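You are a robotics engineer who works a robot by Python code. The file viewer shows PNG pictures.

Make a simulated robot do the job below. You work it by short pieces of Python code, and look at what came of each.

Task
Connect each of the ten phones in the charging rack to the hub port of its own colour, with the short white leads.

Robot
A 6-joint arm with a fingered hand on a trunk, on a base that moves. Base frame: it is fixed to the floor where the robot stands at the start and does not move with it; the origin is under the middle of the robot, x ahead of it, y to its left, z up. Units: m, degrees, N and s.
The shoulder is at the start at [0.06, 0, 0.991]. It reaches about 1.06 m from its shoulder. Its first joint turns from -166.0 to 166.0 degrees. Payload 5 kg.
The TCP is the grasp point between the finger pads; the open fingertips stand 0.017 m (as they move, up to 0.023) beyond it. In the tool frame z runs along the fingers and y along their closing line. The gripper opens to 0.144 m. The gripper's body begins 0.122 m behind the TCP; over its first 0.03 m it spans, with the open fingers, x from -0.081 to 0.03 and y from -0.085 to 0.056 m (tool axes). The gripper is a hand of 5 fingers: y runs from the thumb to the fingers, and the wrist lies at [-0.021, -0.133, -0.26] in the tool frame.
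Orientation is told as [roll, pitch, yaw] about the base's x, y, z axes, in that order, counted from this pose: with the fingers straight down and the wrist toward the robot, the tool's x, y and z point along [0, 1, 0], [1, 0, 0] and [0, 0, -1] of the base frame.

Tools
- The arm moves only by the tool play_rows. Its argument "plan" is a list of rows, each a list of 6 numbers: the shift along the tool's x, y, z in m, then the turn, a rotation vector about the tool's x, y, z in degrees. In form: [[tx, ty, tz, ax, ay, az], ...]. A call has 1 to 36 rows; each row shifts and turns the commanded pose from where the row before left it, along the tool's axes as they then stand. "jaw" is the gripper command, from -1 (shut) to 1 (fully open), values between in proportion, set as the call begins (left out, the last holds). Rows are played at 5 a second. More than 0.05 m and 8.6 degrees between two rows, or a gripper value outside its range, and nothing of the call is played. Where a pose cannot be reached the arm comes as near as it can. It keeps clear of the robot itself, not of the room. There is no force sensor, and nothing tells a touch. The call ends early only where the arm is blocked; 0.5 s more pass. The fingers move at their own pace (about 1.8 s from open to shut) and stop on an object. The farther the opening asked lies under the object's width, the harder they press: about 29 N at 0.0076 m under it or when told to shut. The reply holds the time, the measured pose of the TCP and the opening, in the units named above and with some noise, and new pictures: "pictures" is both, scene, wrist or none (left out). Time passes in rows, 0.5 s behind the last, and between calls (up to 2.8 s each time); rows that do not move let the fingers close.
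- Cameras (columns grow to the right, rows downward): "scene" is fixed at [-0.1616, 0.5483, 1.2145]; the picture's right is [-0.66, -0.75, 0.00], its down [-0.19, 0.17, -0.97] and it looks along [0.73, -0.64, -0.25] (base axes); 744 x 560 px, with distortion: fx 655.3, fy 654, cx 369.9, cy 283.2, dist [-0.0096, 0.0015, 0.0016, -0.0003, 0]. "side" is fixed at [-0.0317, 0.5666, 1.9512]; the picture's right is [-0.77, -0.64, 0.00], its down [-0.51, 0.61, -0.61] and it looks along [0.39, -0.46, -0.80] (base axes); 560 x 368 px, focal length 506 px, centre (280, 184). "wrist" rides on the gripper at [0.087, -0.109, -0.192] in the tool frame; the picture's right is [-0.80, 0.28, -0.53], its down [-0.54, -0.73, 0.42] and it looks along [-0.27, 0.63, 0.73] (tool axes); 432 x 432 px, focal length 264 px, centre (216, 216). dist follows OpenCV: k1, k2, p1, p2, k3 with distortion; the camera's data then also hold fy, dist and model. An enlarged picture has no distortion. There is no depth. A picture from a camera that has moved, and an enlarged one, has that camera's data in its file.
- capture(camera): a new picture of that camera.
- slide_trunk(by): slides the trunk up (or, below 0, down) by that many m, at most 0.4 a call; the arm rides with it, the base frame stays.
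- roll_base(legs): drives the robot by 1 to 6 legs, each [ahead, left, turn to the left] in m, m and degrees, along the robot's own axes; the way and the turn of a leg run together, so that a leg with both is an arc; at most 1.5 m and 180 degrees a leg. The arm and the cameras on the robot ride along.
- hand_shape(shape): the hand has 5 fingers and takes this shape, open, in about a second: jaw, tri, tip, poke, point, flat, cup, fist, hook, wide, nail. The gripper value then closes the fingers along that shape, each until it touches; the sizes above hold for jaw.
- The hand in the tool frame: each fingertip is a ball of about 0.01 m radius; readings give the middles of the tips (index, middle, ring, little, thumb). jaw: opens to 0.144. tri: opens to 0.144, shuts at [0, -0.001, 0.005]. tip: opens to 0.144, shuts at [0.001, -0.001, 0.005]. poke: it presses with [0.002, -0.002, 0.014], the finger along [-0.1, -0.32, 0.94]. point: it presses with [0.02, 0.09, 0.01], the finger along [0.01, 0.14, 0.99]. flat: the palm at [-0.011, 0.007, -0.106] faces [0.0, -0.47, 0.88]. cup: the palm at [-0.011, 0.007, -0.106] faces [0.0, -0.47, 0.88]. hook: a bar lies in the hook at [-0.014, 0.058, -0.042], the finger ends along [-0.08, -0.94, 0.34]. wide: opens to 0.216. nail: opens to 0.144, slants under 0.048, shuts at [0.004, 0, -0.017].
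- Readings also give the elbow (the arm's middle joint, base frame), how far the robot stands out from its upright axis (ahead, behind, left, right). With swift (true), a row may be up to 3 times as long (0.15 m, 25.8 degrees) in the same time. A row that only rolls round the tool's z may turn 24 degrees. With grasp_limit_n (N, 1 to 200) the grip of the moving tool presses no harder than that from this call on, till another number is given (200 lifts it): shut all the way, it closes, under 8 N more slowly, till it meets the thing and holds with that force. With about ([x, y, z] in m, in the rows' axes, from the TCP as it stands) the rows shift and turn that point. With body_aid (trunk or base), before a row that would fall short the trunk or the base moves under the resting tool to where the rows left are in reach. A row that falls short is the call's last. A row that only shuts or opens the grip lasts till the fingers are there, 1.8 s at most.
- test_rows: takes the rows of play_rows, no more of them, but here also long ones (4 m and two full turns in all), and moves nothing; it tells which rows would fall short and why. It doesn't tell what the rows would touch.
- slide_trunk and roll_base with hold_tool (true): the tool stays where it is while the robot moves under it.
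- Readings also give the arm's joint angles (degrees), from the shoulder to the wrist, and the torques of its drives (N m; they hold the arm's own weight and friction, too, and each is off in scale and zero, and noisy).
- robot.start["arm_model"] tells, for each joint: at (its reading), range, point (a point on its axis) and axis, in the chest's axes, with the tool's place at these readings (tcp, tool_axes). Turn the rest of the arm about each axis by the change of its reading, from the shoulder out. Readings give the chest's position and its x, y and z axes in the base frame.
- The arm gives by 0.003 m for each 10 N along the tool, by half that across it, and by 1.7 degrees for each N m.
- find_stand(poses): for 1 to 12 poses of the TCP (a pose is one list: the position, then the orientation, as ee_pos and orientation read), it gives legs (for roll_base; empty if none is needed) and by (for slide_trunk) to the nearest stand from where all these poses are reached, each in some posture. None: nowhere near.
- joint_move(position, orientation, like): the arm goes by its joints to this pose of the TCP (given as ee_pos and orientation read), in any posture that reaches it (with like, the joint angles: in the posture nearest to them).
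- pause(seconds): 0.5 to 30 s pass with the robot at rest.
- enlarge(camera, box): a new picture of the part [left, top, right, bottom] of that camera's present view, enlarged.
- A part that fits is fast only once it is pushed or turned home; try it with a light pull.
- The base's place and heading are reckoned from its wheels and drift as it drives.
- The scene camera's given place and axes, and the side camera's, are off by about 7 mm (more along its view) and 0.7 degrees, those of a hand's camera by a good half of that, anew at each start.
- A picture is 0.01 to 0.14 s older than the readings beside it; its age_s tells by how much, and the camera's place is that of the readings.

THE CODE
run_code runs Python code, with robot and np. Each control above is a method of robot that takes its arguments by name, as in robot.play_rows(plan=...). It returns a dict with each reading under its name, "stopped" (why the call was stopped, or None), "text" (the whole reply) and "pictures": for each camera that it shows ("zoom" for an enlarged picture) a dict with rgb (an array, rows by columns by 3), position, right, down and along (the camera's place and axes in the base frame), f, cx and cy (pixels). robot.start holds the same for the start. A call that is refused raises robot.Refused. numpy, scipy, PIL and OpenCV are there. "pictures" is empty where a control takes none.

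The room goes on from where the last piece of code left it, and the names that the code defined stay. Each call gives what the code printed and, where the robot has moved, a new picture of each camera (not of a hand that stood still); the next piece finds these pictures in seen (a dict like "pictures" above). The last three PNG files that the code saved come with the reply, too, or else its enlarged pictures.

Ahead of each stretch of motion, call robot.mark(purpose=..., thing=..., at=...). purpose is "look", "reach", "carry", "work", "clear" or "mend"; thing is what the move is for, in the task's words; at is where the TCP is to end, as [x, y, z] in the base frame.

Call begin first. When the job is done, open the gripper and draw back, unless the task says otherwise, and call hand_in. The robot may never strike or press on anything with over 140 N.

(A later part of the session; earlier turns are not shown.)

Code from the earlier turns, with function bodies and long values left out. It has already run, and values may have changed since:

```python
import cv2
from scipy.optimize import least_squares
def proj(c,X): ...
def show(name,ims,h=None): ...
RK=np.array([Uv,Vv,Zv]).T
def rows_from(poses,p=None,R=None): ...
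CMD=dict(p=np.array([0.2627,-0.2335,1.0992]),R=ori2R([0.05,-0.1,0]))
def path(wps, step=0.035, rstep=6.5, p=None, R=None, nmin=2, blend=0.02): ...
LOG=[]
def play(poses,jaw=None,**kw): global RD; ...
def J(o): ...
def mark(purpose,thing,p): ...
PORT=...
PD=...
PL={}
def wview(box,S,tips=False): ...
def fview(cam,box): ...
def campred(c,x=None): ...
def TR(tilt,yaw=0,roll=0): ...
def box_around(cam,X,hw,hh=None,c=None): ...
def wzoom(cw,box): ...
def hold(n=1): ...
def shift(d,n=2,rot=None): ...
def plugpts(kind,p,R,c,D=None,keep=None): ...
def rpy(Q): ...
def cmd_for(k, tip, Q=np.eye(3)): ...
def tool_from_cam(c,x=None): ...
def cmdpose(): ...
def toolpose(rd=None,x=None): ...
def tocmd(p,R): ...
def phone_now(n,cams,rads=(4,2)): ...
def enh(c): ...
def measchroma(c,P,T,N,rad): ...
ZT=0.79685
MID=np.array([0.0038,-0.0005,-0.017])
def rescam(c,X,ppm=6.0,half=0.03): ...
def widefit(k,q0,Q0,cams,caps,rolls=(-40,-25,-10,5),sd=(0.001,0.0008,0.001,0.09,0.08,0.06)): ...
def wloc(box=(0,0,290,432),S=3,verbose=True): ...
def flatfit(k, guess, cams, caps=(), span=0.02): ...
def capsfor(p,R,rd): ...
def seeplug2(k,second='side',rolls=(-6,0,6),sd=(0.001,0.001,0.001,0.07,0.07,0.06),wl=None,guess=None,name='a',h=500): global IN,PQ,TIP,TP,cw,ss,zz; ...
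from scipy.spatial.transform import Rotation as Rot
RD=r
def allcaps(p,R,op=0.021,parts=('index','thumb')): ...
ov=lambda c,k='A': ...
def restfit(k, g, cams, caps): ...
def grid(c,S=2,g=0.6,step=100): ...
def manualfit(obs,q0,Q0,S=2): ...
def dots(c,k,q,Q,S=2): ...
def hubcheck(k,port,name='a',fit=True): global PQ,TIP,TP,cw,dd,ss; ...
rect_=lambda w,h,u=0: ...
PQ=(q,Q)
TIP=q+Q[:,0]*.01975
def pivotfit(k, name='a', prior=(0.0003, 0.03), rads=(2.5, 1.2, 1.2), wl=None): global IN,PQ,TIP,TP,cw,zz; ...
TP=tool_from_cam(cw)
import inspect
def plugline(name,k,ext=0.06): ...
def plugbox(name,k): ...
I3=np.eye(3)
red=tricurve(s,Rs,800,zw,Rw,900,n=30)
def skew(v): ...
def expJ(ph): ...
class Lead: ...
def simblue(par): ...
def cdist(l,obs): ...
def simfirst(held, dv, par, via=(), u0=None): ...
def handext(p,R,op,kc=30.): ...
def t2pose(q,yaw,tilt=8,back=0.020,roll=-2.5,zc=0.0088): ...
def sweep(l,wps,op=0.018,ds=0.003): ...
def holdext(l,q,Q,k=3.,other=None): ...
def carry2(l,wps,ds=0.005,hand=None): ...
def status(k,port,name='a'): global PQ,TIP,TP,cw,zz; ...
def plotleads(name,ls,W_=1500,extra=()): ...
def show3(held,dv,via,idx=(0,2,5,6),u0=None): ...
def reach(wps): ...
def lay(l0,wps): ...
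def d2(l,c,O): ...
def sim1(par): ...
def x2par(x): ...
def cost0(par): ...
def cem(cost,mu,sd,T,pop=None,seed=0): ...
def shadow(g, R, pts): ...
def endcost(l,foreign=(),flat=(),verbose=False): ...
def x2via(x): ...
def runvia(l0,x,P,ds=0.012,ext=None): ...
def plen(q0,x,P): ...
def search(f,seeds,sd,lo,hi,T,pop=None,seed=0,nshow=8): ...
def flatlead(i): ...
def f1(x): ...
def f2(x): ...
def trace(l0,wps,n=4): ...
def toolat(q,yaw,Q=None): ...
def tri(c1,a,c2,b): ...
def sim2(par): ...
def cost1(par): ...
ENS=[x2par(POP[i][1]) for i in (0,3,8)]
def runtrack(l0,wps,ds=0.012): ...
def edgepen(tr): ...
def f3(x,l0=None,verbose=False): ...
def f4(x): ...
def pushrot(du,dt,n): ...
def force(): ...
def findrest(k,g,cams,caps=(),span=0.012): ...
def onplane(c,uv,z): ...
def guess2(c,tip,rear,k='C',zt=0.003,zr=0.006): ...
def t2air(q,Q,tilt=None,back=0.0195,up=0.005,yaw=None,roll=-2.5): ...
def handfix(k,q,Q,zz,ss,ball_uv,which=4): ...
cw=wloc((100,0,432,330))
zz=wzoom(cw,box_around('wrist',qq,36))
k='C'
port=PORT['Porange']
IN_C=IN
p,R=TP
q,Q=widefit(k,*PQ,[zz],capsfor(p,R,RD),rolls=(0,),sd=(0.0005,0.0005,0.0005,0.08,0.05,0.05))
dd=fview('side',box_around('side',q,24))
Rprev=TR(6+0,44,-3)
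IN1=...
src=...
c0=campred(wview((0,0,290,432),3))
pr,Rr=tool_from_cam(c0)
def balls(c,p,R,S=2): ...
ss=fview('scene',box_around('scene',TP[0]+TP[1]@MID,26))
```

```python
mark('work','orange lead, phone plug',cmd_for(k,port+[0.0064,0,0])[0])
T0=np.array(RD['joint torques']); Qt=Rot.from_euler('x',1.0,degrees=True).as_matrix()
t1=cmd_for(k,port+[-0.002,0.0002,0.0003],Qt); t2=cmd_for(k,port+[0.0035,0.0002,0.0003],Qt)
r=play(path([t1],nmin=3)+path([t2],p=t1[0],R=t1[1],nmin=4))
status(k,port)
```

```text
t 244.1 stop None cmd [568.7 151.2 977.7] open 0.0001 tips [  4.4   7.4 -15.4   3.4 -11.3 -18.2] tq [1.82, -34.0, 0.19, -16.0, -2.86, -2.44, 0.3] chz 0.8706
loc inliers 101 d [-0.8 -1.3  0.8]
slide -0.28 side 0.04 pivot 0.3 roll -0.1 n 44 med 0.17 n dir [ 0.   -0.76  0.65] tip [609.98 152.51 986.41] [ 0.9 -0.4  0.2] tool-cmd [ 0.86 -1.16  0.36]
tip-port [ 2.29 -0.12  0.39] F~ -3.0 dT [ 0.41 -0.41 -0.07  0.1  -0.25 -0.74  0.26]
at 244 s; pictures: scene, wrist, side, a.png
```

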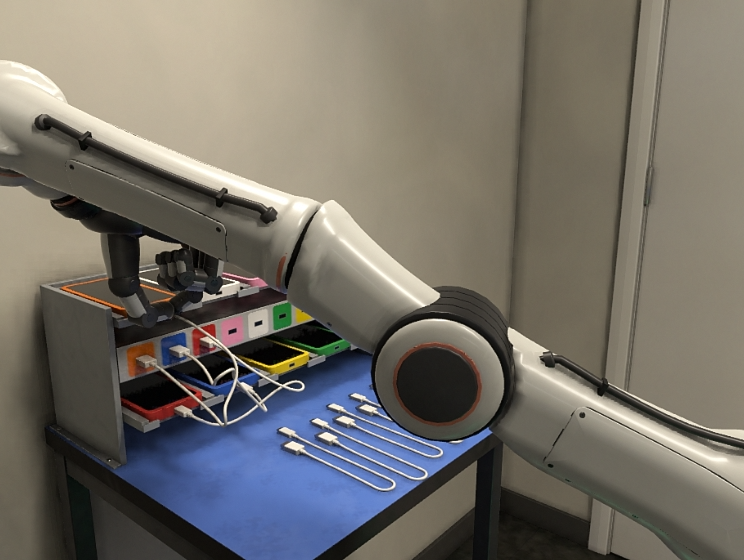

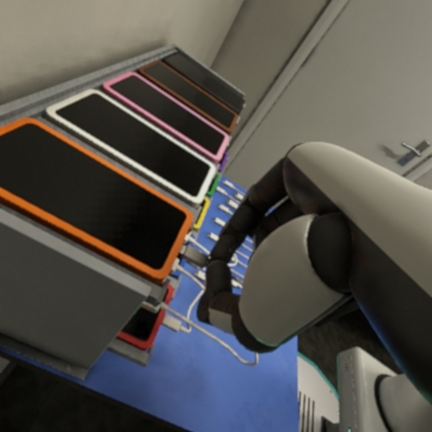

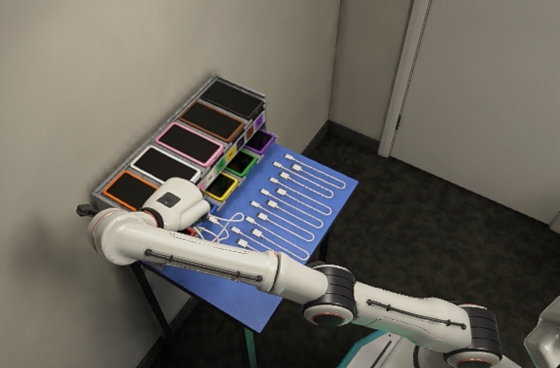

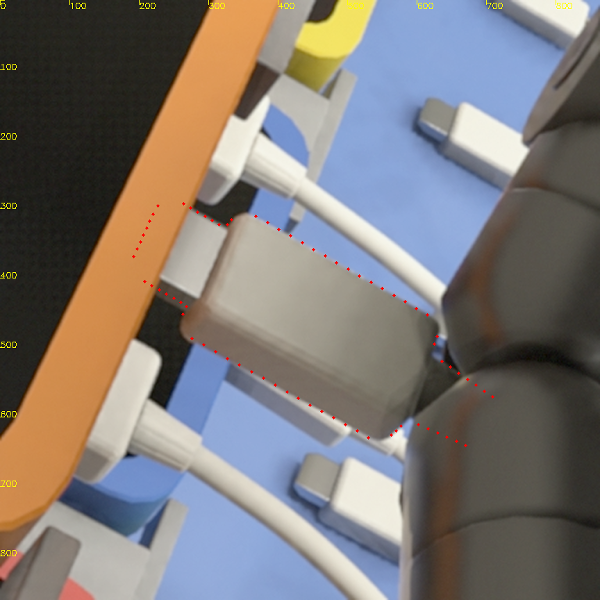

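```python
print(RD['joint angles']); ps=shift([0.0085,0,0],n=5); tt=robot.test_rows(plan=rows_from(ps))['text'][:200]; print(tt)
r=play(ps,**({} if tt.startswith('every') else dict(body_aid='trunk'))); print(force())
status(k,port)
```

```text
[-35.1, 57.0, 0.0, 12.9, -125.6, 162.7, 21.9]
every row is in reach
fingertips at the last pose, as now bent (base frame): [[0.554, 0.226, 0.998], [0.527, 0.245, 1.059], [0.502, 0.246, 1.065], [0.484, 0.245, 1.071], [0.549, 0.243, 0.996]]
t 245.6 stop None cmd [577.3 151.3 977.7] open 0.0001 tips [  5.    7.7 -15.9   2.6 -10.2 -17.8] tq [0.93, -33.7, 0.35, -15.11, -2.54, -2.44, 0.34] chz 0.8742
3.0
loc inliers 94 d [0.6 0.5 5. ]
slide -0.25 side -0.15 pivot 0.6 roll 0.0 n 31 med 0.16 n dir [-0.   -0.76  0.65] tip [614.2  155.83 988.79] [ 1.3 -1.  -0. ] tool-cmd [-3.44  2.2   2.48]
tip-port [6.5  3.2  2.77] F~ -3.0 dT [-0.48 -0.11  0.09  0.99  0.07 -0.74  0.3 ]
at 246 s; pictures: scene, wrist, side, a.png
```

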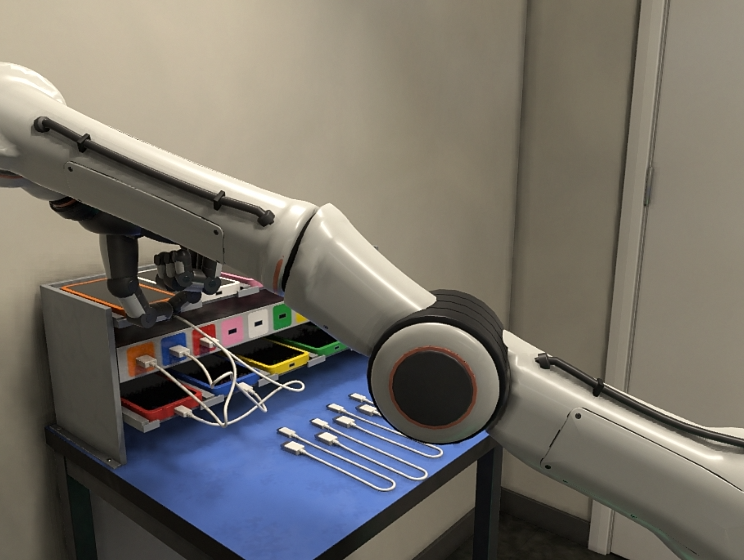

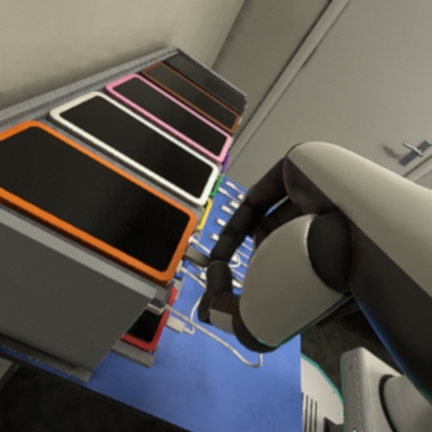

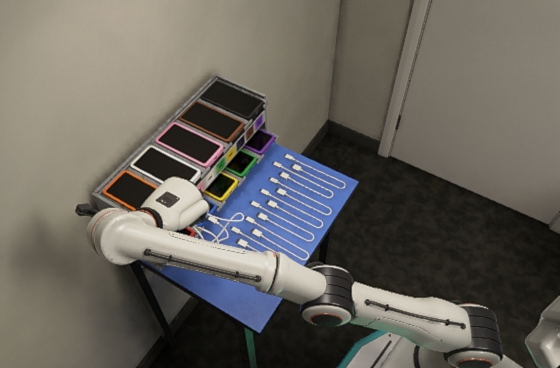

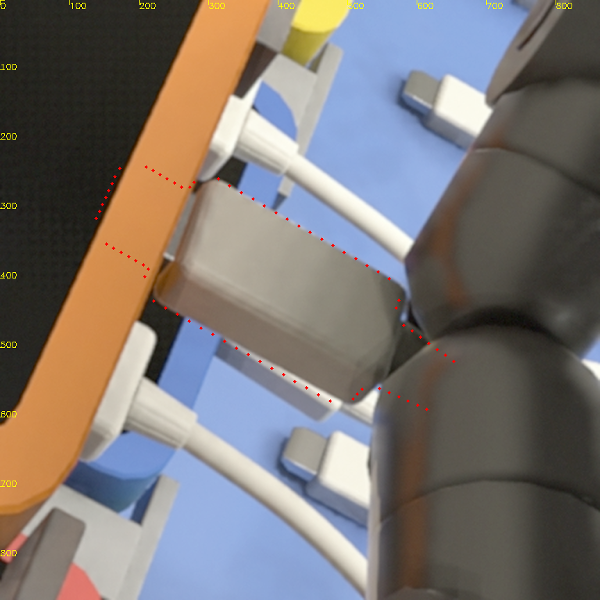

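```python
print(RD['joint angles'],RD['ee_pos'],np.round(CMD['p'],4),RD['text'][:300])
ps=pushrot(0.0,3.2,4); print(robot.test_rows(plan=rows_from(ps))['text'][:100])
```

```text
[-35.0, 58.2, 0.0, 11.4, -125.4, 162.3, 22.2] [0.5453, 0.2275, 0.9798] [0.5476 0.2299 0.9817] clock: 245.6
ee_pos: [0.5453, 0.2275, 0.9798]
orientation: [6.4, -11.0, -81.1]
opening: 0.0001
shape: nail
fingertips: [[0.005, 0.0077, -0.0159], [-0.0121, -0.0042, -0.0826], [-0.0364, -0.0069, -0.092], [-0.0527, -0.0085, -0.1014], [0.0026, -0.0102, -0.0178]]
joint angles: [-35.0, 58.2, 0.0, 11.4, -
every row is in reach
fingertips at the last pose, as now bent (base frame): [[0.549, 0.224, 0.996],
at 246 s; pictures: scene, wrist, side
```

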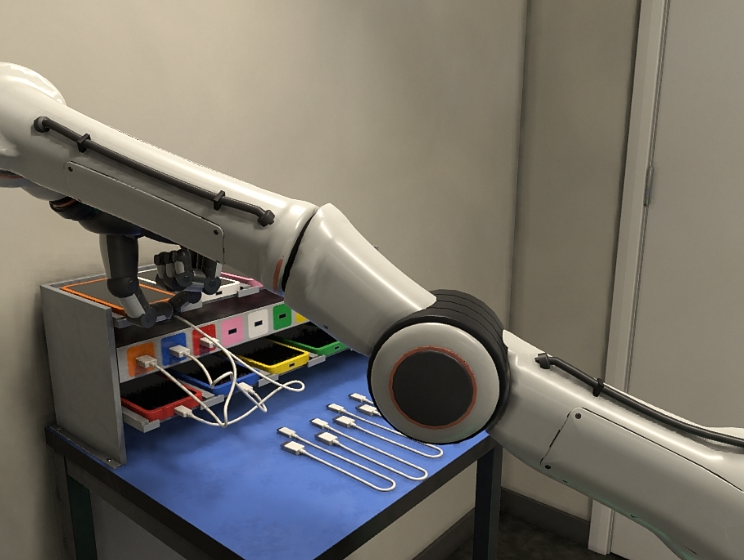

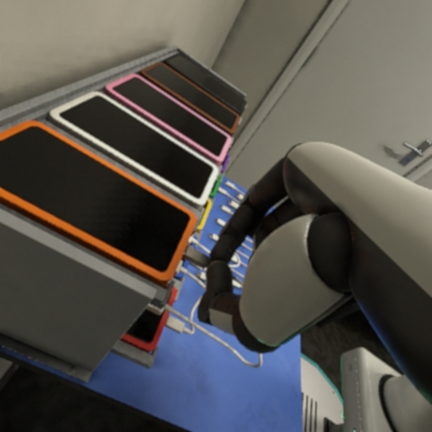

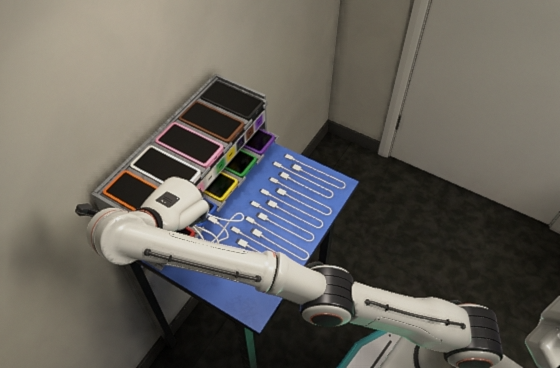

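```python
t_=robot.test_rows(plan=[[0,0,0,0,0,0]]); print(t_['text']); print({k_:v for k_,v in t_.items() if k_ not in('text','pictures')})
f=np.array(RD['fingertips']); print('from CMD',np.round(CMD['p']+f@CMD['R'].T,4).tolist())
pm,Rm=toolpose(RD); print('from measured',np.round(pm+f@Rm.T,4).tolist())
for c,r_ in LOG[-8:]: print(r_['clock'],np.round((np.array(r_['ee_pos'])-c['p'])@RK*1e3,1),np.round(np.degrees(Rot.from_matrix(RK.T@toolpose(r_)[1]@c['R'].T@RK).as_rotvec()),2))
```

```text
every row is in reach
fingertips at the last pose, as now bent (base frame): [[0.55, 0.224, 0.996], [0.522, 0.244, 1.057], [0.497, 0.244, 1.063], [0.479, 0.243, 1.069], [0.544, 0.241, 0.994]]
{'stopped': None, 'every row is in reach': '', 'fingertips at the last pose, as now bent (base frame)': [[0.55, 0.224, 0.996], [0.522, 0.244, 1.057], [0.497, 0.244, 1.063], [0.479, 0.243, 1.069], [0.544, 0.241, 0.994]]}
from CMD [[0.5516, 0.2261, 0.9992], [0.5243, 0.2463, 1.0603], [0.4989, 0.2463, 1.0665], [0.4815, 0.2467, 1.0738], [0.5462, 0.2433, 0.9974]]
from measured [[0.5808, 0.147, 0.9952], [0.5567, 0.1709, 1.0563], [0.5315, 0.1745, 1.0626], [0.5143, 0.1773, 1.0699], [0.5779, 0.1648, 0.9933]]
232.5 [ 1.8 -0.5 -2.8] [ -3.49  10.99 141.79]
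233.3 [ 1.  -1.8 -1.2] [ -3.49  10.99 141.79]
235.0 [ 1.  -1.9 -0.9] [ -3.49  10.99 141.79]
236.5 [ 1.9  0.1 -0.5] [  0.65  12.25 156.48]
240.3 [ 2.  -0.4 -2.3] [-10.08   2.52 -51.48]
242.4 [ 1.6 -2.6 -1.9] [-4.89  0.7  -7.01]
244.1 [ 1.6 -0.2 -1.9] [-0.14  0.15 -7.96]
245.6 [-2.6 -2.1 -1.9] [-0.14  0.15 -7.96]
at 246 s; pictures: scene, wrist, side
```

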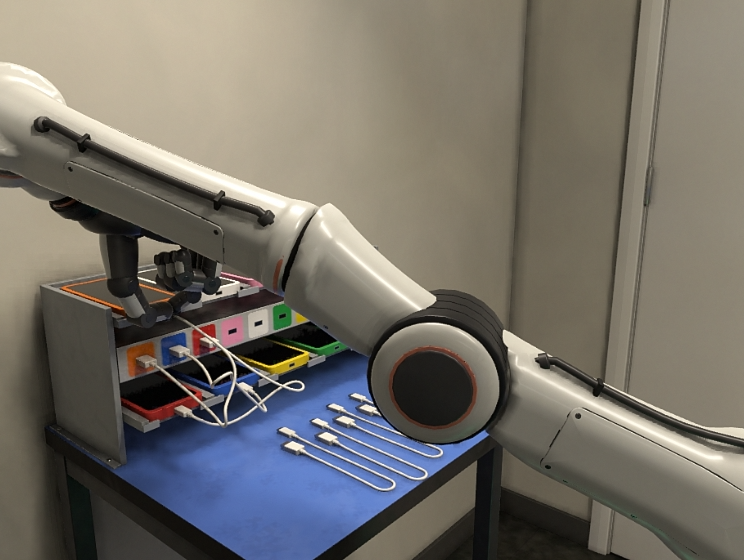

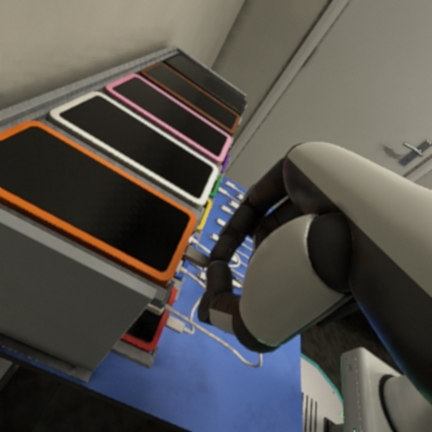

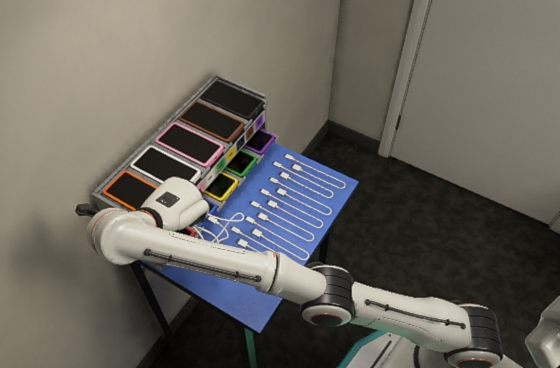

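```python
r=play(pushrot(0.0,3.5,4)); print(force(),RD['joint angles'],np.round((np.array(RD['ee_pos'])-CMD['p'])@RK*1e3,1))
status(k,port)
```

```text
t 246.7 stop None cmd [578.1 151.3 977.3] open 0.0001 tips [  5.6   7.8 -16.3   3.2 -10.2 -17.8] tq [1.15, -33.29, 0.37, -17.36, -2.95, -2.96, 0.32] chz 0.8715
5.0 [-35.5, 47.1, 0.0, 31.9, -105.7, 142.0, 49.7] [-1.5 -2.8 -3. ]
loc inliers 105 d [-1.4 -1.7  1. ]
slide -0.19 side -0.04 pivot -0.3 roll 2.7 n 27 med 0.26 n dir [-0.04 -0.76  0.65] tip [614.53 152.17 985.79] [ 3.5 -3.6  0.8] tool-cmd [-3.46 -2.   -2.06]
tip-port [ 6.84 -0.46 -0.23] F~ -5.0 dT [-0.26  0.3   0.11 -1.26 -0.34 -1.26  0.28]
at 247 s; pictures: scene, wrist, side, a.png
```

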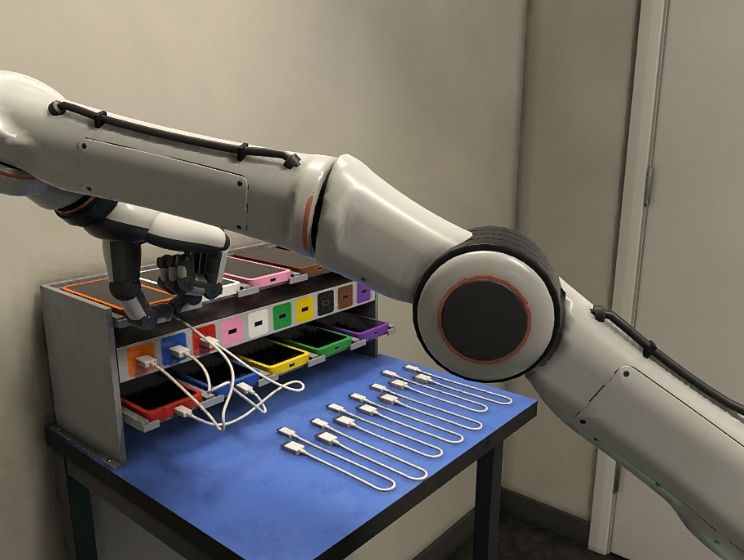

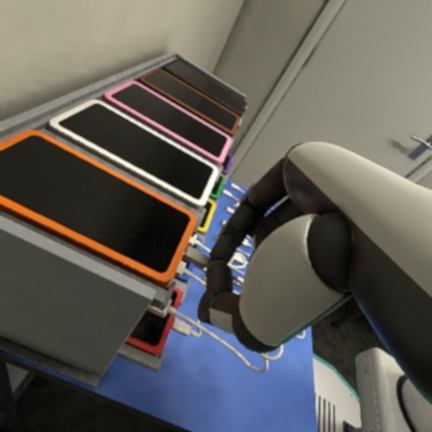

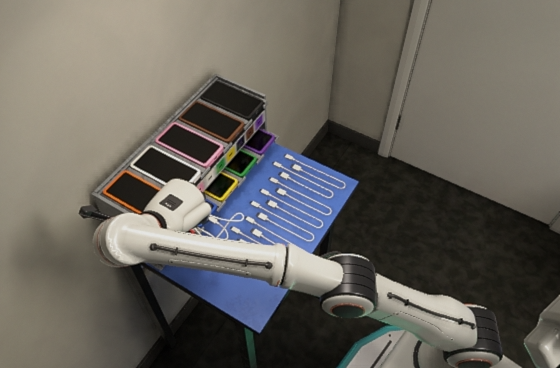

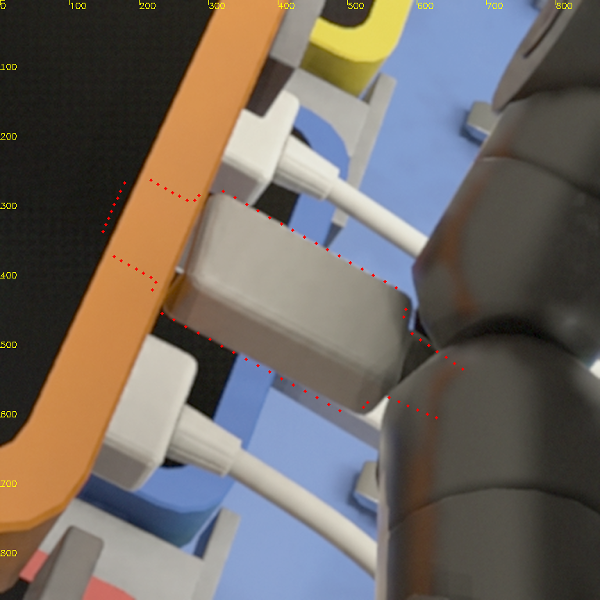

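```python
AM=robot.start['arm_model']
def jac(rd):
    qn=np.radians(np.array(rd['joint angles'])-AM['at']); pts=np.array(AM['point'],float); ax=np.array(AM['axis'],float); tcp=np.array(AM['tcp'],float)
    for i in range(7):
        if np.linalg.norm(ax[i])<.5: continue
        Rr=Rot.from_rotvec(ax[i]*qn[i]).as_matrix(); pts[i+1:]=pts[i]+(pts[i+1:]-pts[i])@Rr.T; ax[i+1:]=ax[i+1:]@Rr.T; tcp=pts[i]+Rr@(tcp-pts[i])
    return np.cross(ax,tcp+[0,0,0.012]-pts)@np.array(rd['chest axes'])@RK
print(np.round(jac(RD)[:,0],3)); Ta=np.array(RD['joint torques']); ua=TP[0][0]
r=play(shift([0.0025,0,0],n=2)); status(k,port); print('moved',round((TP[0][0]-ua)*1e3,2),'dT',np.round(np.array(RD['joint torques'])-Ta,2))
```

```text
[ 0.134  0.105  0.    -0.083 -0.061 -0.149  0.038]
t 247.5 stop None cmd [580.6 151.3 977.3] open 0.0001 tips [  5.6   7.8 -16.3   1.8  -9.8 -17.8] tq [2.02, -31.66, 0.09, -17.58, -3.24, -3.42, 0.49] chz 0.8715
loc inliers 107 d [-1.  -1.   1.3]
slide -0.30 side 0.41 pivot -1.0 roll 0.2 n 15 med 0.27 n dir [-0.04 -0.76  0.65] tip [614.86 152.62 987.09] [ 1.  -3.4  1.3] tool-cmd [-5.47 -1.52 -0.93]
tip-port [ 7.17 -0.01  1.07] F~ -6.9 dT [ 0.61  1.93 -0.17 -1.48 -0.63 -1.72  0.45]
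moved 0.49 dT [ 0.87  1.63 -0.28 -0.22 -0.29 -0.46  0.17]
at 248 s; pictures: scene, wrist, side, a.png
```

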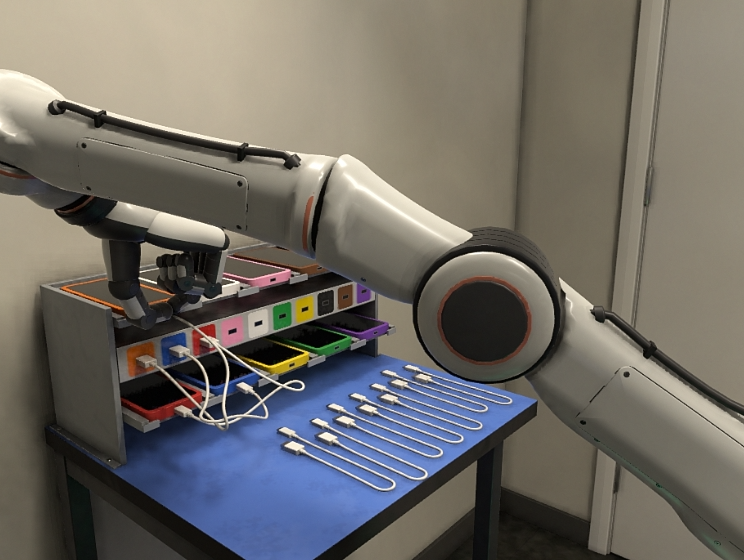

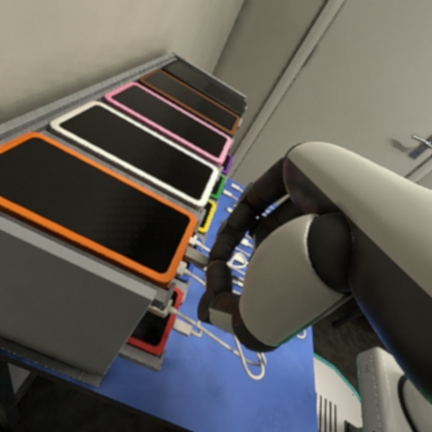

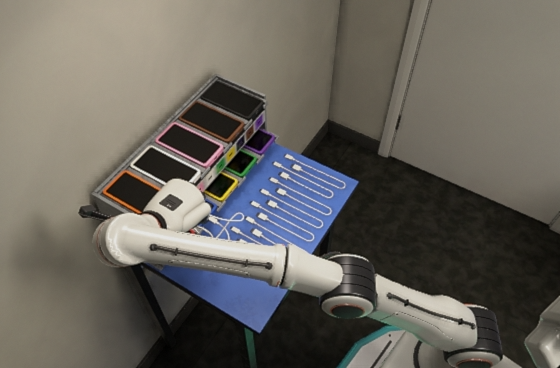

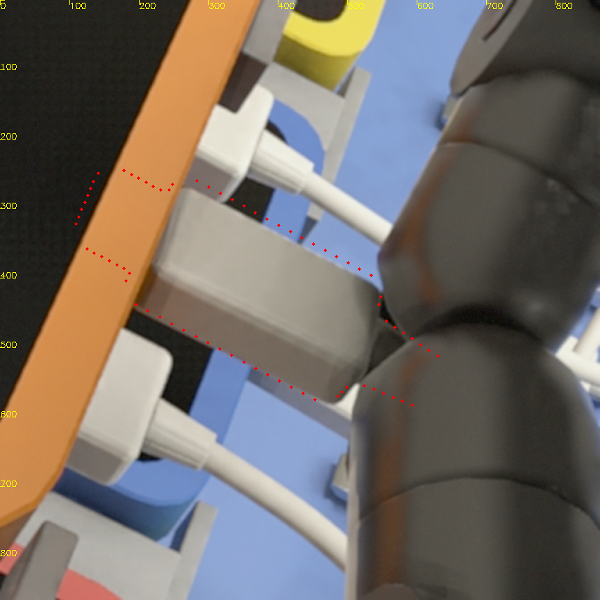

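```python
Ta=np.array(RD['joint torques'])
r=play(shift([-0.0085,0,0],n=3)); status(k,port); print('dT',np.round(np.array(RD['joint torques'])-Ta,2),'dF',(RD['joint torques'][5]-Ta[5])/jac(RD)[5,0])
```

```text
t 248.5 stop None cmd [572.1 151.2 977.3] open 0.0001 tips [  5.2   6.6 -15.6   5.  -11.4 -17.3] tq [0.86, -33.2, -0.3, -15.99, -2.56, -0.91, -0.25] chz 0.8702
loc inliers 107 d [-0.7 -1.7 -0.6]
slide 0.02 side -0.26 pivot 0.4 roll 3.2 n 29 med 0.19 n dir [-0.04 -0.75  0.65] tip [611.22 151.46 984.88] [ 3.7 -4.2  0.2] tool-cmd [-0.93 -2.53 -3.21]
tip-port [ 3.53 -1.17 -1.14] F~ 3.2 dT [-0.55  0.39 -0.56  0.11  0.05  0.79 -0.29]
dT [-1.16 -1.54 -0.39  1.59  0.68  2.51 -0.74] dF -16.093494505490025
at 249 s; pictures: scene, wrist, side, a.png
```

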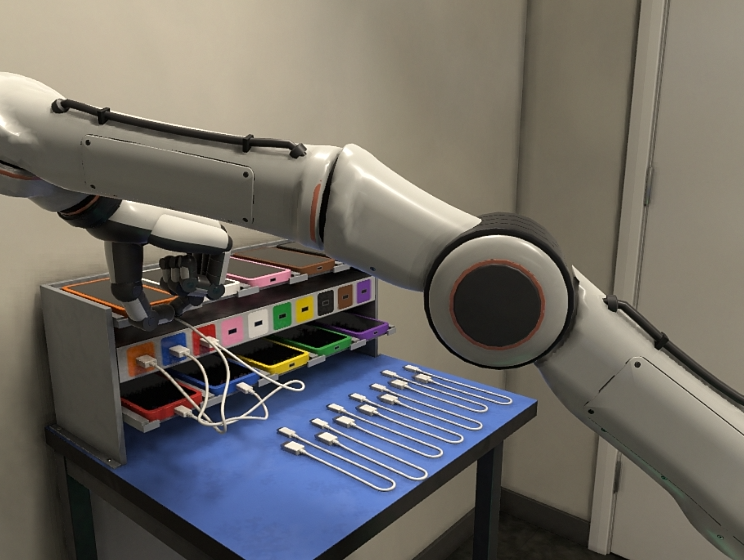

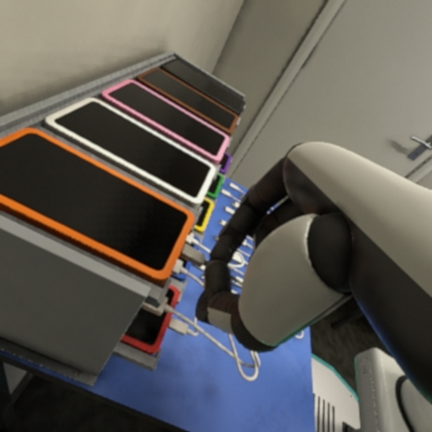

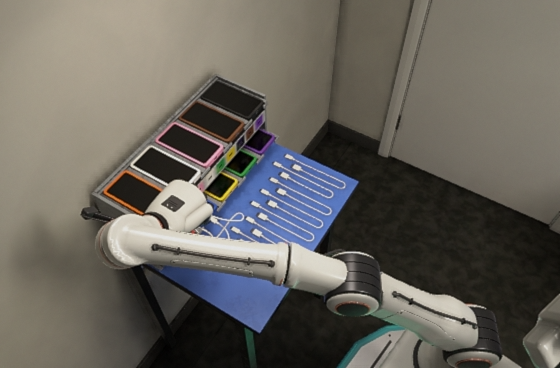

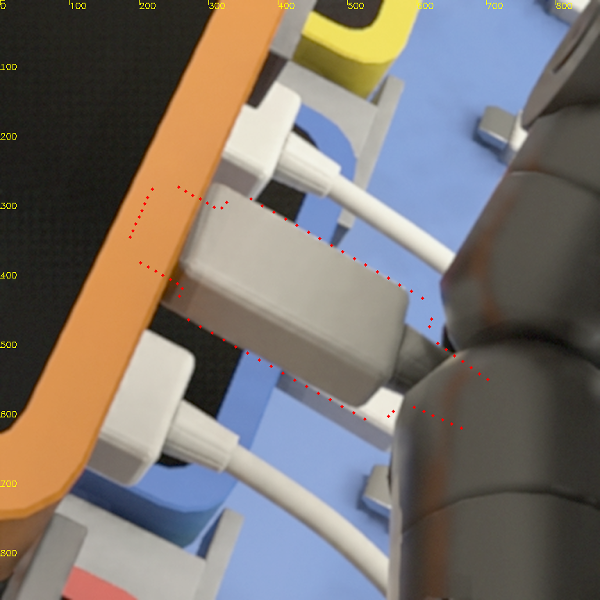

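```python
PARB=ENS[0]
def leadnow(i,held,par=None):
    a,c=PL['A%d'%i],PL['C%d'%i]; h=a if held=='A' else c
    return Lead(held,[h[0],h[1],ZT+PD[held]['h']],np.degrees(h[2]),par or PARB)
def firstC(i,nm,via=(),par=None,track=False):
    l=leadnow(i,'C',par); P=PORT[nm]-[0.011,0,0]
    l,tr=runtrack(l,[(l.q+[0.002,0,0.02],0)]+list(via)+[(P-[0.03,0,0],0),(P,0)],ds=0.008); return (l,tr) if track else l
ls=[]
for i,nm in ((3,'Pyellow'),(4,'Pgreen'),(5,'Pgreen'),(3,'Pgreen'),(6,'Ppurple'),(7,'Ppurple'),(5,'Ppurple')):
    l=firstC(i,nm); print(i,nm,end=' '); endcost(l,[red],[flatlead(j) for j in range(3,10) if j!=i],True); ls.append(l)
plotleads('a',ls,extra=[red]+[flatlead(j)[:28] for j in range(3,10)])
```

```text
3 Pyellow ([493, 50, 800], [-0.6, -0.2, 44.3], 'apex', [390, -53, 799]) {'roll': 0.0, 'pitch': 0.0, 'yaw': 0.0, 'edge': 0.0, 'own': 0.2, 'for': 0.2, 'flat': 0.0, 'rack': 0.0}
4 Pgreen ([477, 1, 800], [-0.6, -0.3, 57.7], 'apex', [388, -115, 798]) {'roll': 0.0, 'pitch': 0.0, 'yaw': 0.1, 'edge': 0.0, 'own': 0.0, 'for': 0.0, 'flat': 0.0, 'rack': 0.0}
5 Pgreen ([493, -47, 800], [-0.6, -0.2, 44.2], 'apex', [390, -150, 799]) {'roll': 0.0, 'pitch': 0.0, 'yaw': 0.0, 'edge': 0.0, 'own': 0.3, 'for': 0.0, 'flat': 0.0, 'rack': 0.0}
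3 Pgreen ([486, 40, 800], [-0.6, -0.3, 61.8], 'apex', [397, -75, 798]) {'roll': 0.0, 'pitch': 0.0, 'yaw': 0.1, 'edge': 0.0, 'own': 0.0, 'for': 0.0, 'flat': 3.1, 'rack': 0.0}
6 Ppurple ([489, -99, 800], [-0.5, -0.3, 50.7], 'apex', [389, -205, 798]) {'roll': 0.0, 'pitch': 0.0, 'yaw': 0.1, 'edge': 0.0, 'own': 0.0, 'for': 0.0, 'flat': 0.0, 'rack': 0.0}
7 Ppurple ([493, -144, 800], [-0.7, -0.2, 43.9], 'apex', [391, -247, 799]) {'roll': 0.0, 'pitch': 0.0, 'yaw': 0.0, 'edge': 0.0, 'own': 0.6, 'for': 0.0, 'flat': 0.0, 'rack': 0.0}
5 Ppurple ([487, -56, 800], [-0.6, -0.3, 61.1], 'apex', [397, -171, 798]) {'roll': 0.0, 'pitch': 0.0, 'yaw': 0.1, 'edge': 0.0, 'own': 0.0, 'for': 0.0, 'flat': 1.4, 'rack': 0.0}
at 249 s; pictures: a.png
```

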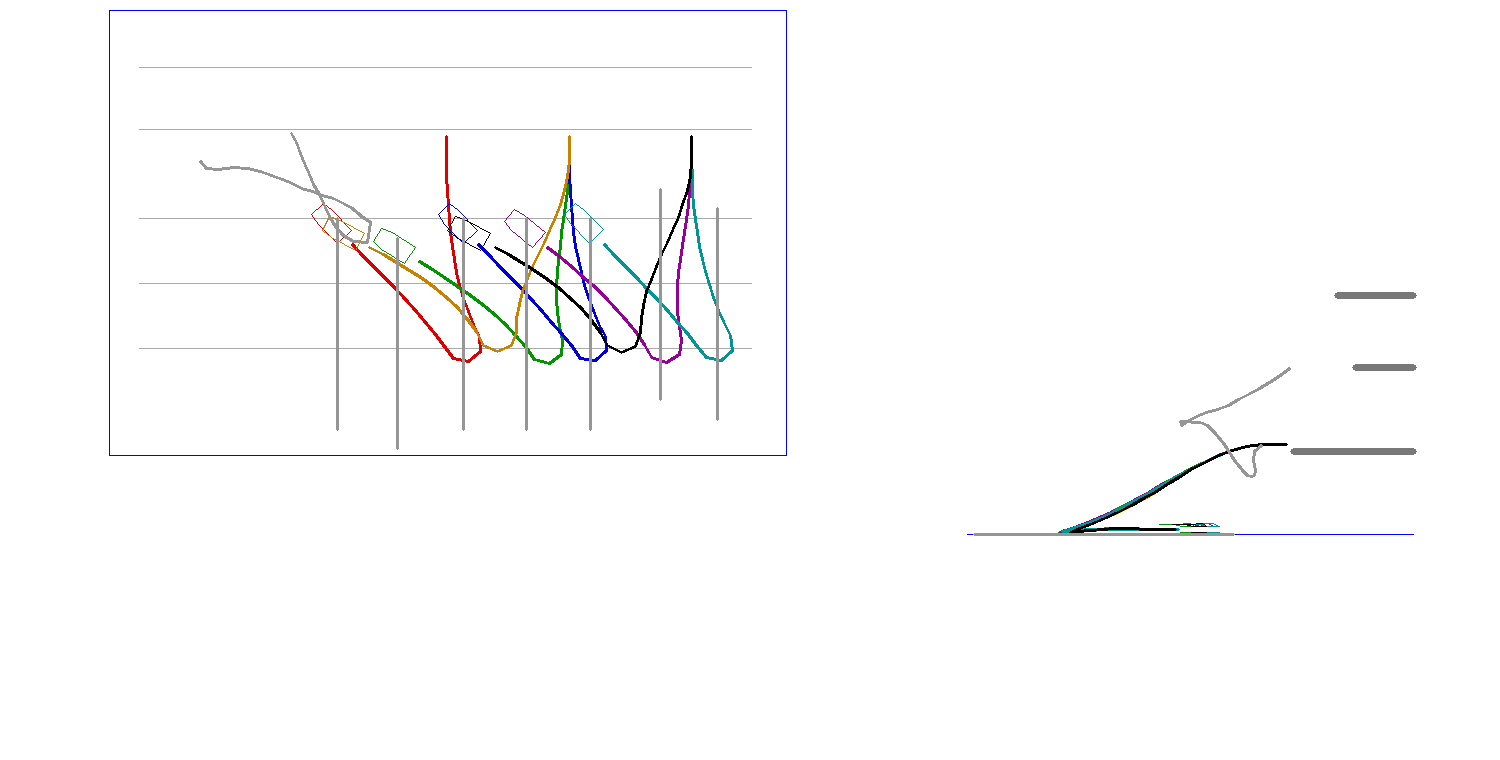

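```python
k='C'; q6=np.r_[PL['C6'][:2],0]; g,R=t2pose(q6,0,8,back=0.0115)
mark('clear','orange lead',CMD['p']+RK@np.array([-0.05,-0.03,0.03]))
p0,R0=cmdpose()
r=play(hold(2)+path([tocmd(p0+[-0.003,0,0.02],R0),tocmd(np.array([0.535,0.11,1.005]),TR(9,0,-8))],step=0.02,blend=0.008),jaw=J(0.012)) if False else None
mark('reach','purple lead, phone plug',tocmd(g,R)[0])
ps=hold(2)+path([tocmd(p0+[-0.003,0,0.022],R0),tocmd(np.array([0.525,0.08,1.0]),TR(9,0,-7)),tocmd(np.array([0.50,-0.09,0.93]),R),tocmd(g+[0,0,0.022],R)],step=0.03,blend=0.012)
r=play(ps,jaw=J(0.012))
cw=wloc(); p,R_=tool_from_cam(cw); print('tool-cmd',np.round((p-cmdpose()[0])*1e3,2),np.round((np.array(RD['ee_pos'])-CMD['p'])@RK*1e3,1))
zs=[dots(fview('scene',box_around('scene',PORT[n]-[0.008,0,0],16)),n_,PORT[n]-[0.011,0,0],I3) for n,n_ in (('Porange','C'),('Pred','C'),('Pblue','C'),('Horange','A'),('Hblue','A'),('Hred','A'))]
show('a',zs[:3],420); show('b',zs[3:],420)
```

```text
t 253.2 stop None cmd [ 509.6 -122.9  810.3] open 0.0123 tips [  3.8  16.2 -15.2   2.3 -17.2 -18. ] tq [0.46, -25.51, 0.44, -18.31, -2.55, -0.22, -0.09] chz 0.8716
loc inliers 125 d [-1.4 -0.3  0.7]
tool-cmd [-1.17 -1.26 -2.93] [ 1.3 -2.6 -3.6]
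at 253 s; pictures: scene, wrist, side, a.png, b.png
```

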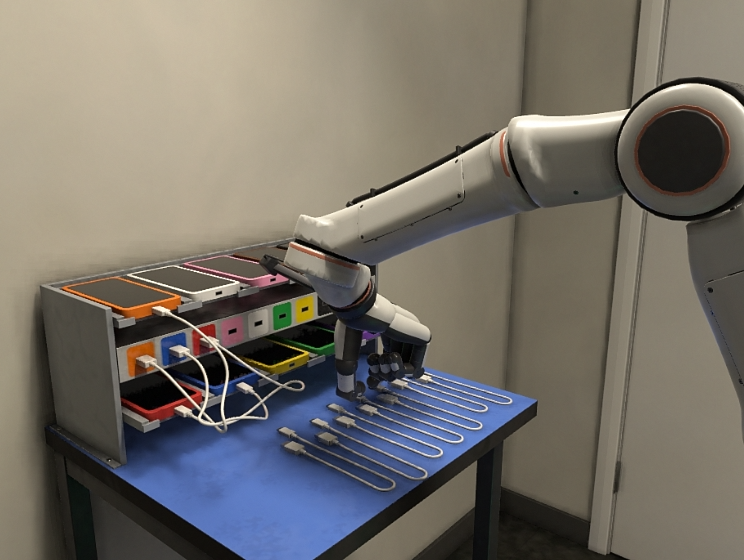

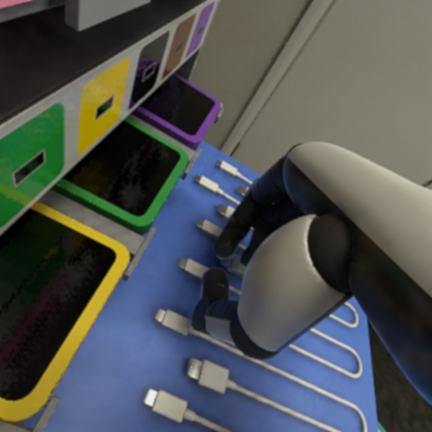

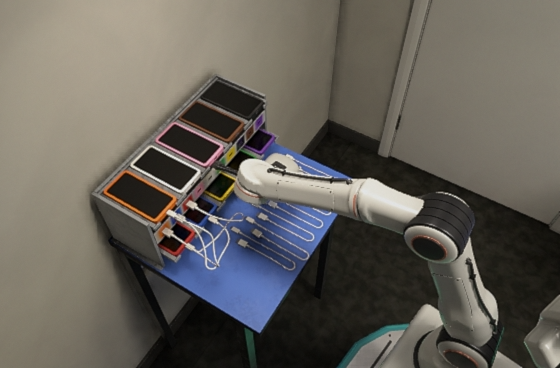

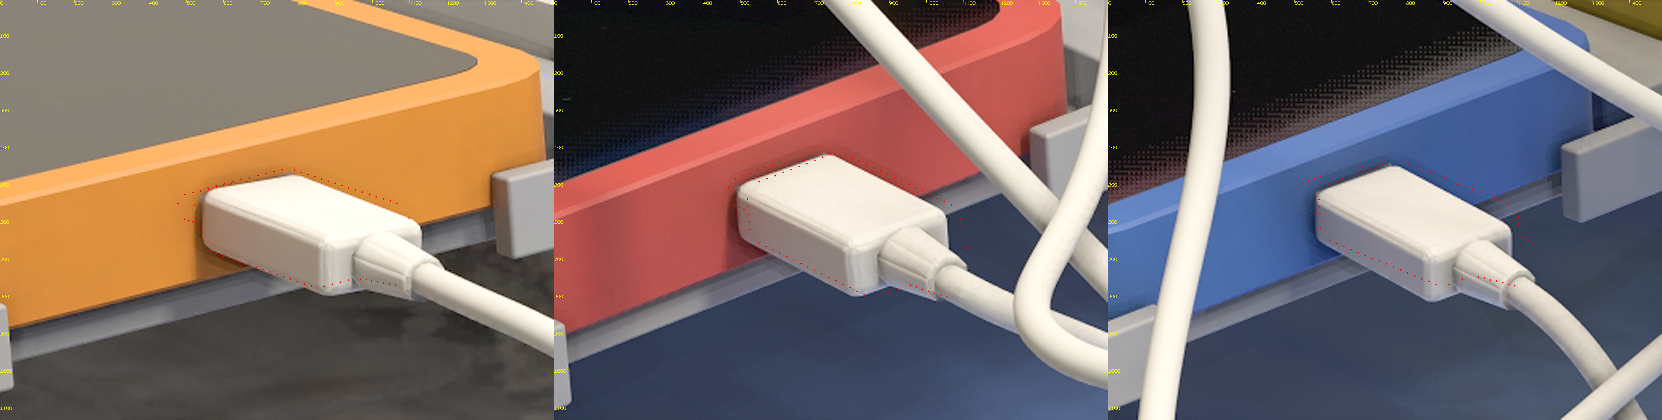

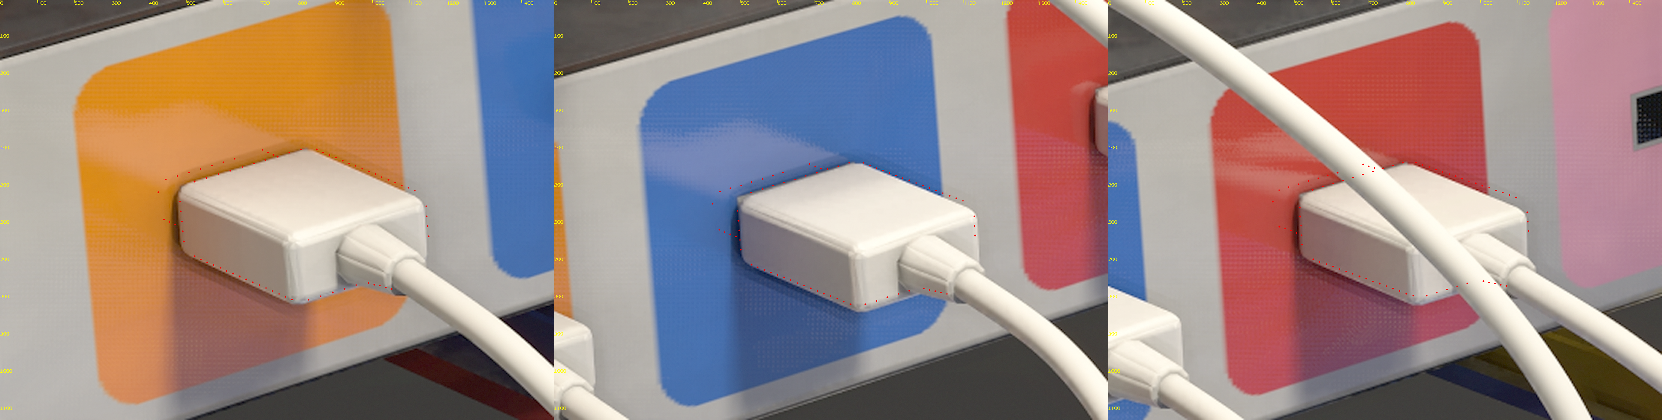

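```python
def seat(n,cams=None,show_=False):
    k='C' if n[0]=='P' else 'A'; q0=PORT[n]-[0.0113,0,0]
    cams=cams or [fview('scene',box_around('scene',q0,26)),fview('side',box_around('side',q0,16))]
    cs=[rescam(c,q0,6.0) for c in cams]; x=np.zeros(6); un=lambda x:(q0+x[:3],Rot.from_rotvec(x[3:]).as_matrix())
    for rad in (7,4,2,1.5):
        ms=[]
        for c in cs:
            P,T,N,part,keep=plugpts(k,*un(x),c); m,nn,ok=measchroma(c,P,T,N,rad); ok&=part!=1; ms.append((keep,m,nn,ok))
        f=lambda x:np.concatenate([np.sum((proj(c,plugpts(k,*un(x),c,keep=keep)[0])-m)*nn,1)[ok] for c,(keep,m,nn,ok) in zip(cs,ms)]+[x[:3]/0.001*.5,x[3:]/0.06*.5])
        x=least_squares(f,x,loss='cauchy',f_scale=.6,x_scale=[1e-3]*3+[.05]*3).x
    q,Q=un(x); fr=q+Q[:,0]*0.011-PORT[n]; ph=np.zeros(3)
    if k=='C': ph=phone_now(n,[fview('scene',box_around('scene',PORT[n]+[0.01,0,0],60)),fview('side',box_around('side',PORT[n]+[0.02,0,0],40))])
    print(n,'front face - port',np.round((fr-np.r_[ph[:2],0])*1e3,2),rpy(Q),'phone',np.round(ph*[1e3,1e3,57.3],2),[int(m[3].sum()) for m in ms])
    return [dots(c,k,q,Q) for c in cams]
o=[seat(n) for n in ('Porange','Pred','Pblue','Horange','Hblue','Hred')]
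show('a',[x[1] for x in o[:3]],380); show('b',[x[1] for x in o[3:]],380)
```

```text
Porange front face - port [ 0.63  0.   -0.23] [ 3.7 -3.1  1.7] phone [-0.69 -0.31 -0.  ] [59, 59]
Pred front face - port [-0.28  0.27  0.04] [ 1.4 -0.2 -1.2] phone [ 0.88  0.55 -0.06] [62, 63]
Pblue front face - port [ 0.76  0.43 -0.56] [ 0.8 -1.7 -0.4] phone [-0.36  0.44 -0.28] [51, 44]
Horange front face - port [0.17 0.22 0.  ] [ 0.3 -1.3  0.3] phone [0. 0. 0.] [61, 45]
Hblue front face - port [ 0.11  0.01 -0.09] [-0.8 -2.5  1.4] phone [0. 0. 0.] [60, 52]
Hred front face - port [ 0.44  0.03 -0.24] [-0.1 -2.9  0.3] phone [0. 0. 0.] [51, 42]
at 253 s; pictures: a.png, b.png
```

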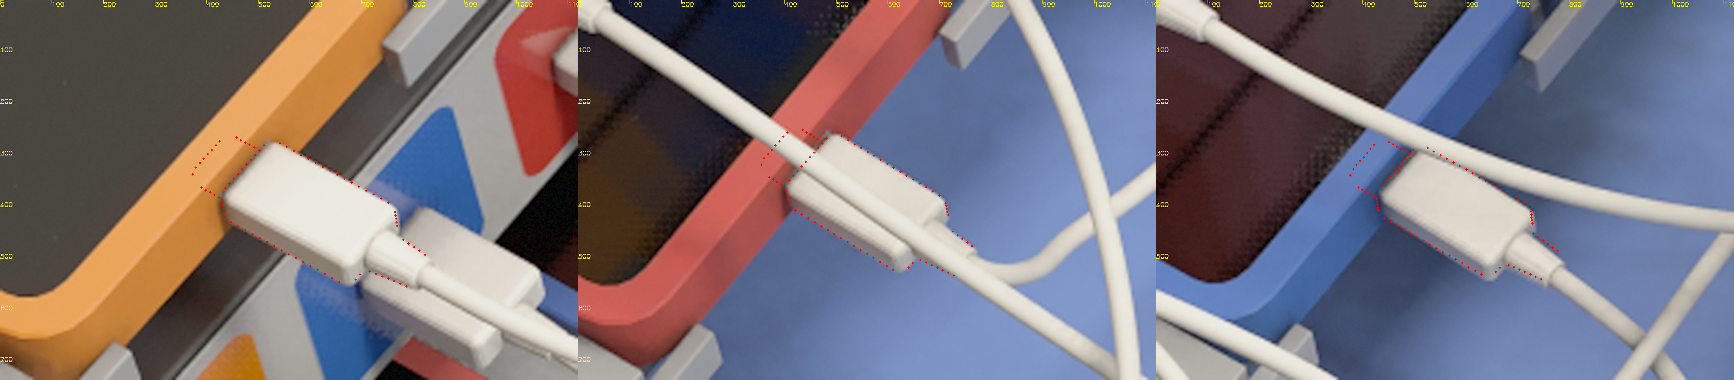

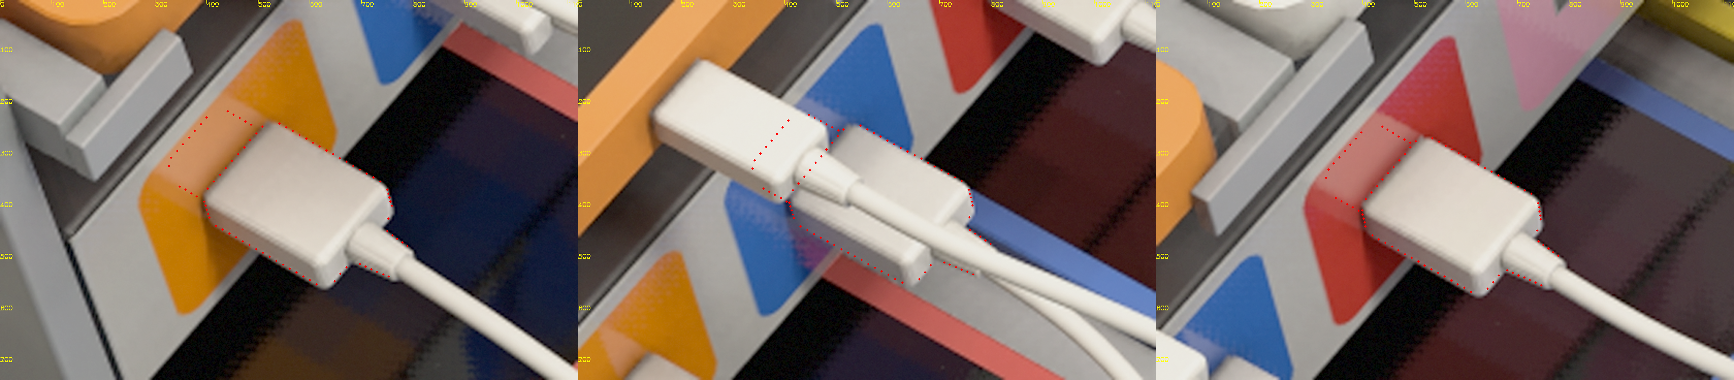

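```python
off=p-cmdpose()[0]; qq=np.r_[PL['C6'][:2],ZT+.0034]; zz=wzoom(cw,box_around('wrist',qq,40)); x=flatfit('C',PL['C6'],[zz],allcaps(p,R_,0.012),span=0.003)
f=np.array(RD['fingertips']); print('ball mid (tool)',np.round((f[0]+f[4])/2*1e3,1))
q6=np.r_[(x[:2]+PL['C6'][:2])/2,0]
g1,R=t2pose(q6,0,8,back=0.0115,zc=0.0135); g2,_=t2pose(q6,0,8,back=0.0205,zc=0.0125); g3,_=t2pose(q6,0,8,back=0.0215,zc=0.0105)
r=play(path([tocmd(g1-off,R),tocmd(g2-off,R),tocmd(g3-off,R)],step=0.005,blend=0.002))
cw=wloc(); p,R_=tool_from_cam(cw); print('tool-cmd',np.round((p-cmdpose()[0])*1e3,2)); f=np.array(RD['fingertips']); print('balls',np.round((p+R_@f[0])*1e3,1),np.round((p+R_@f[4])*1e3,1))
zz=wzoom(cw,box_around('wrist',qq-[0.01,0,0],55)); ss=fview('scene',box_around('scene',qq-[0.015,0,0],36)); x=flatfit('C',PL['C6'],[zz],allcaps(p,R_,0.012),span=0.006)
show('a',[enh(zz),ss],600)
```

```text
flat [ 522.7 -122.1] 0.2 24.0
ball mid (tool) [  3.   -0.5 -16.6]
t 254.7 stop None cmd [ 500.9 -121.8  793. ] open 0.0124 tips [  3.8  16.2 -15.2   4.  -16.9 -17.7] tq [1.93, -23.65, 0.37, -15.8, -2.02, 0.01, -0.05] chz 0.8717
loc inliers 99 d [-0.9  1.3  0.8]
tool-cmd [-0.05 -0.85 -1.99]
balls [ 502.4 -138.3  807.1] [ 502.2 -105.1  808.4]
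flat [ 521.1 -122. ] -0.5 29.4
at 255 s; pictures: scene, wrist, side, a.png
```

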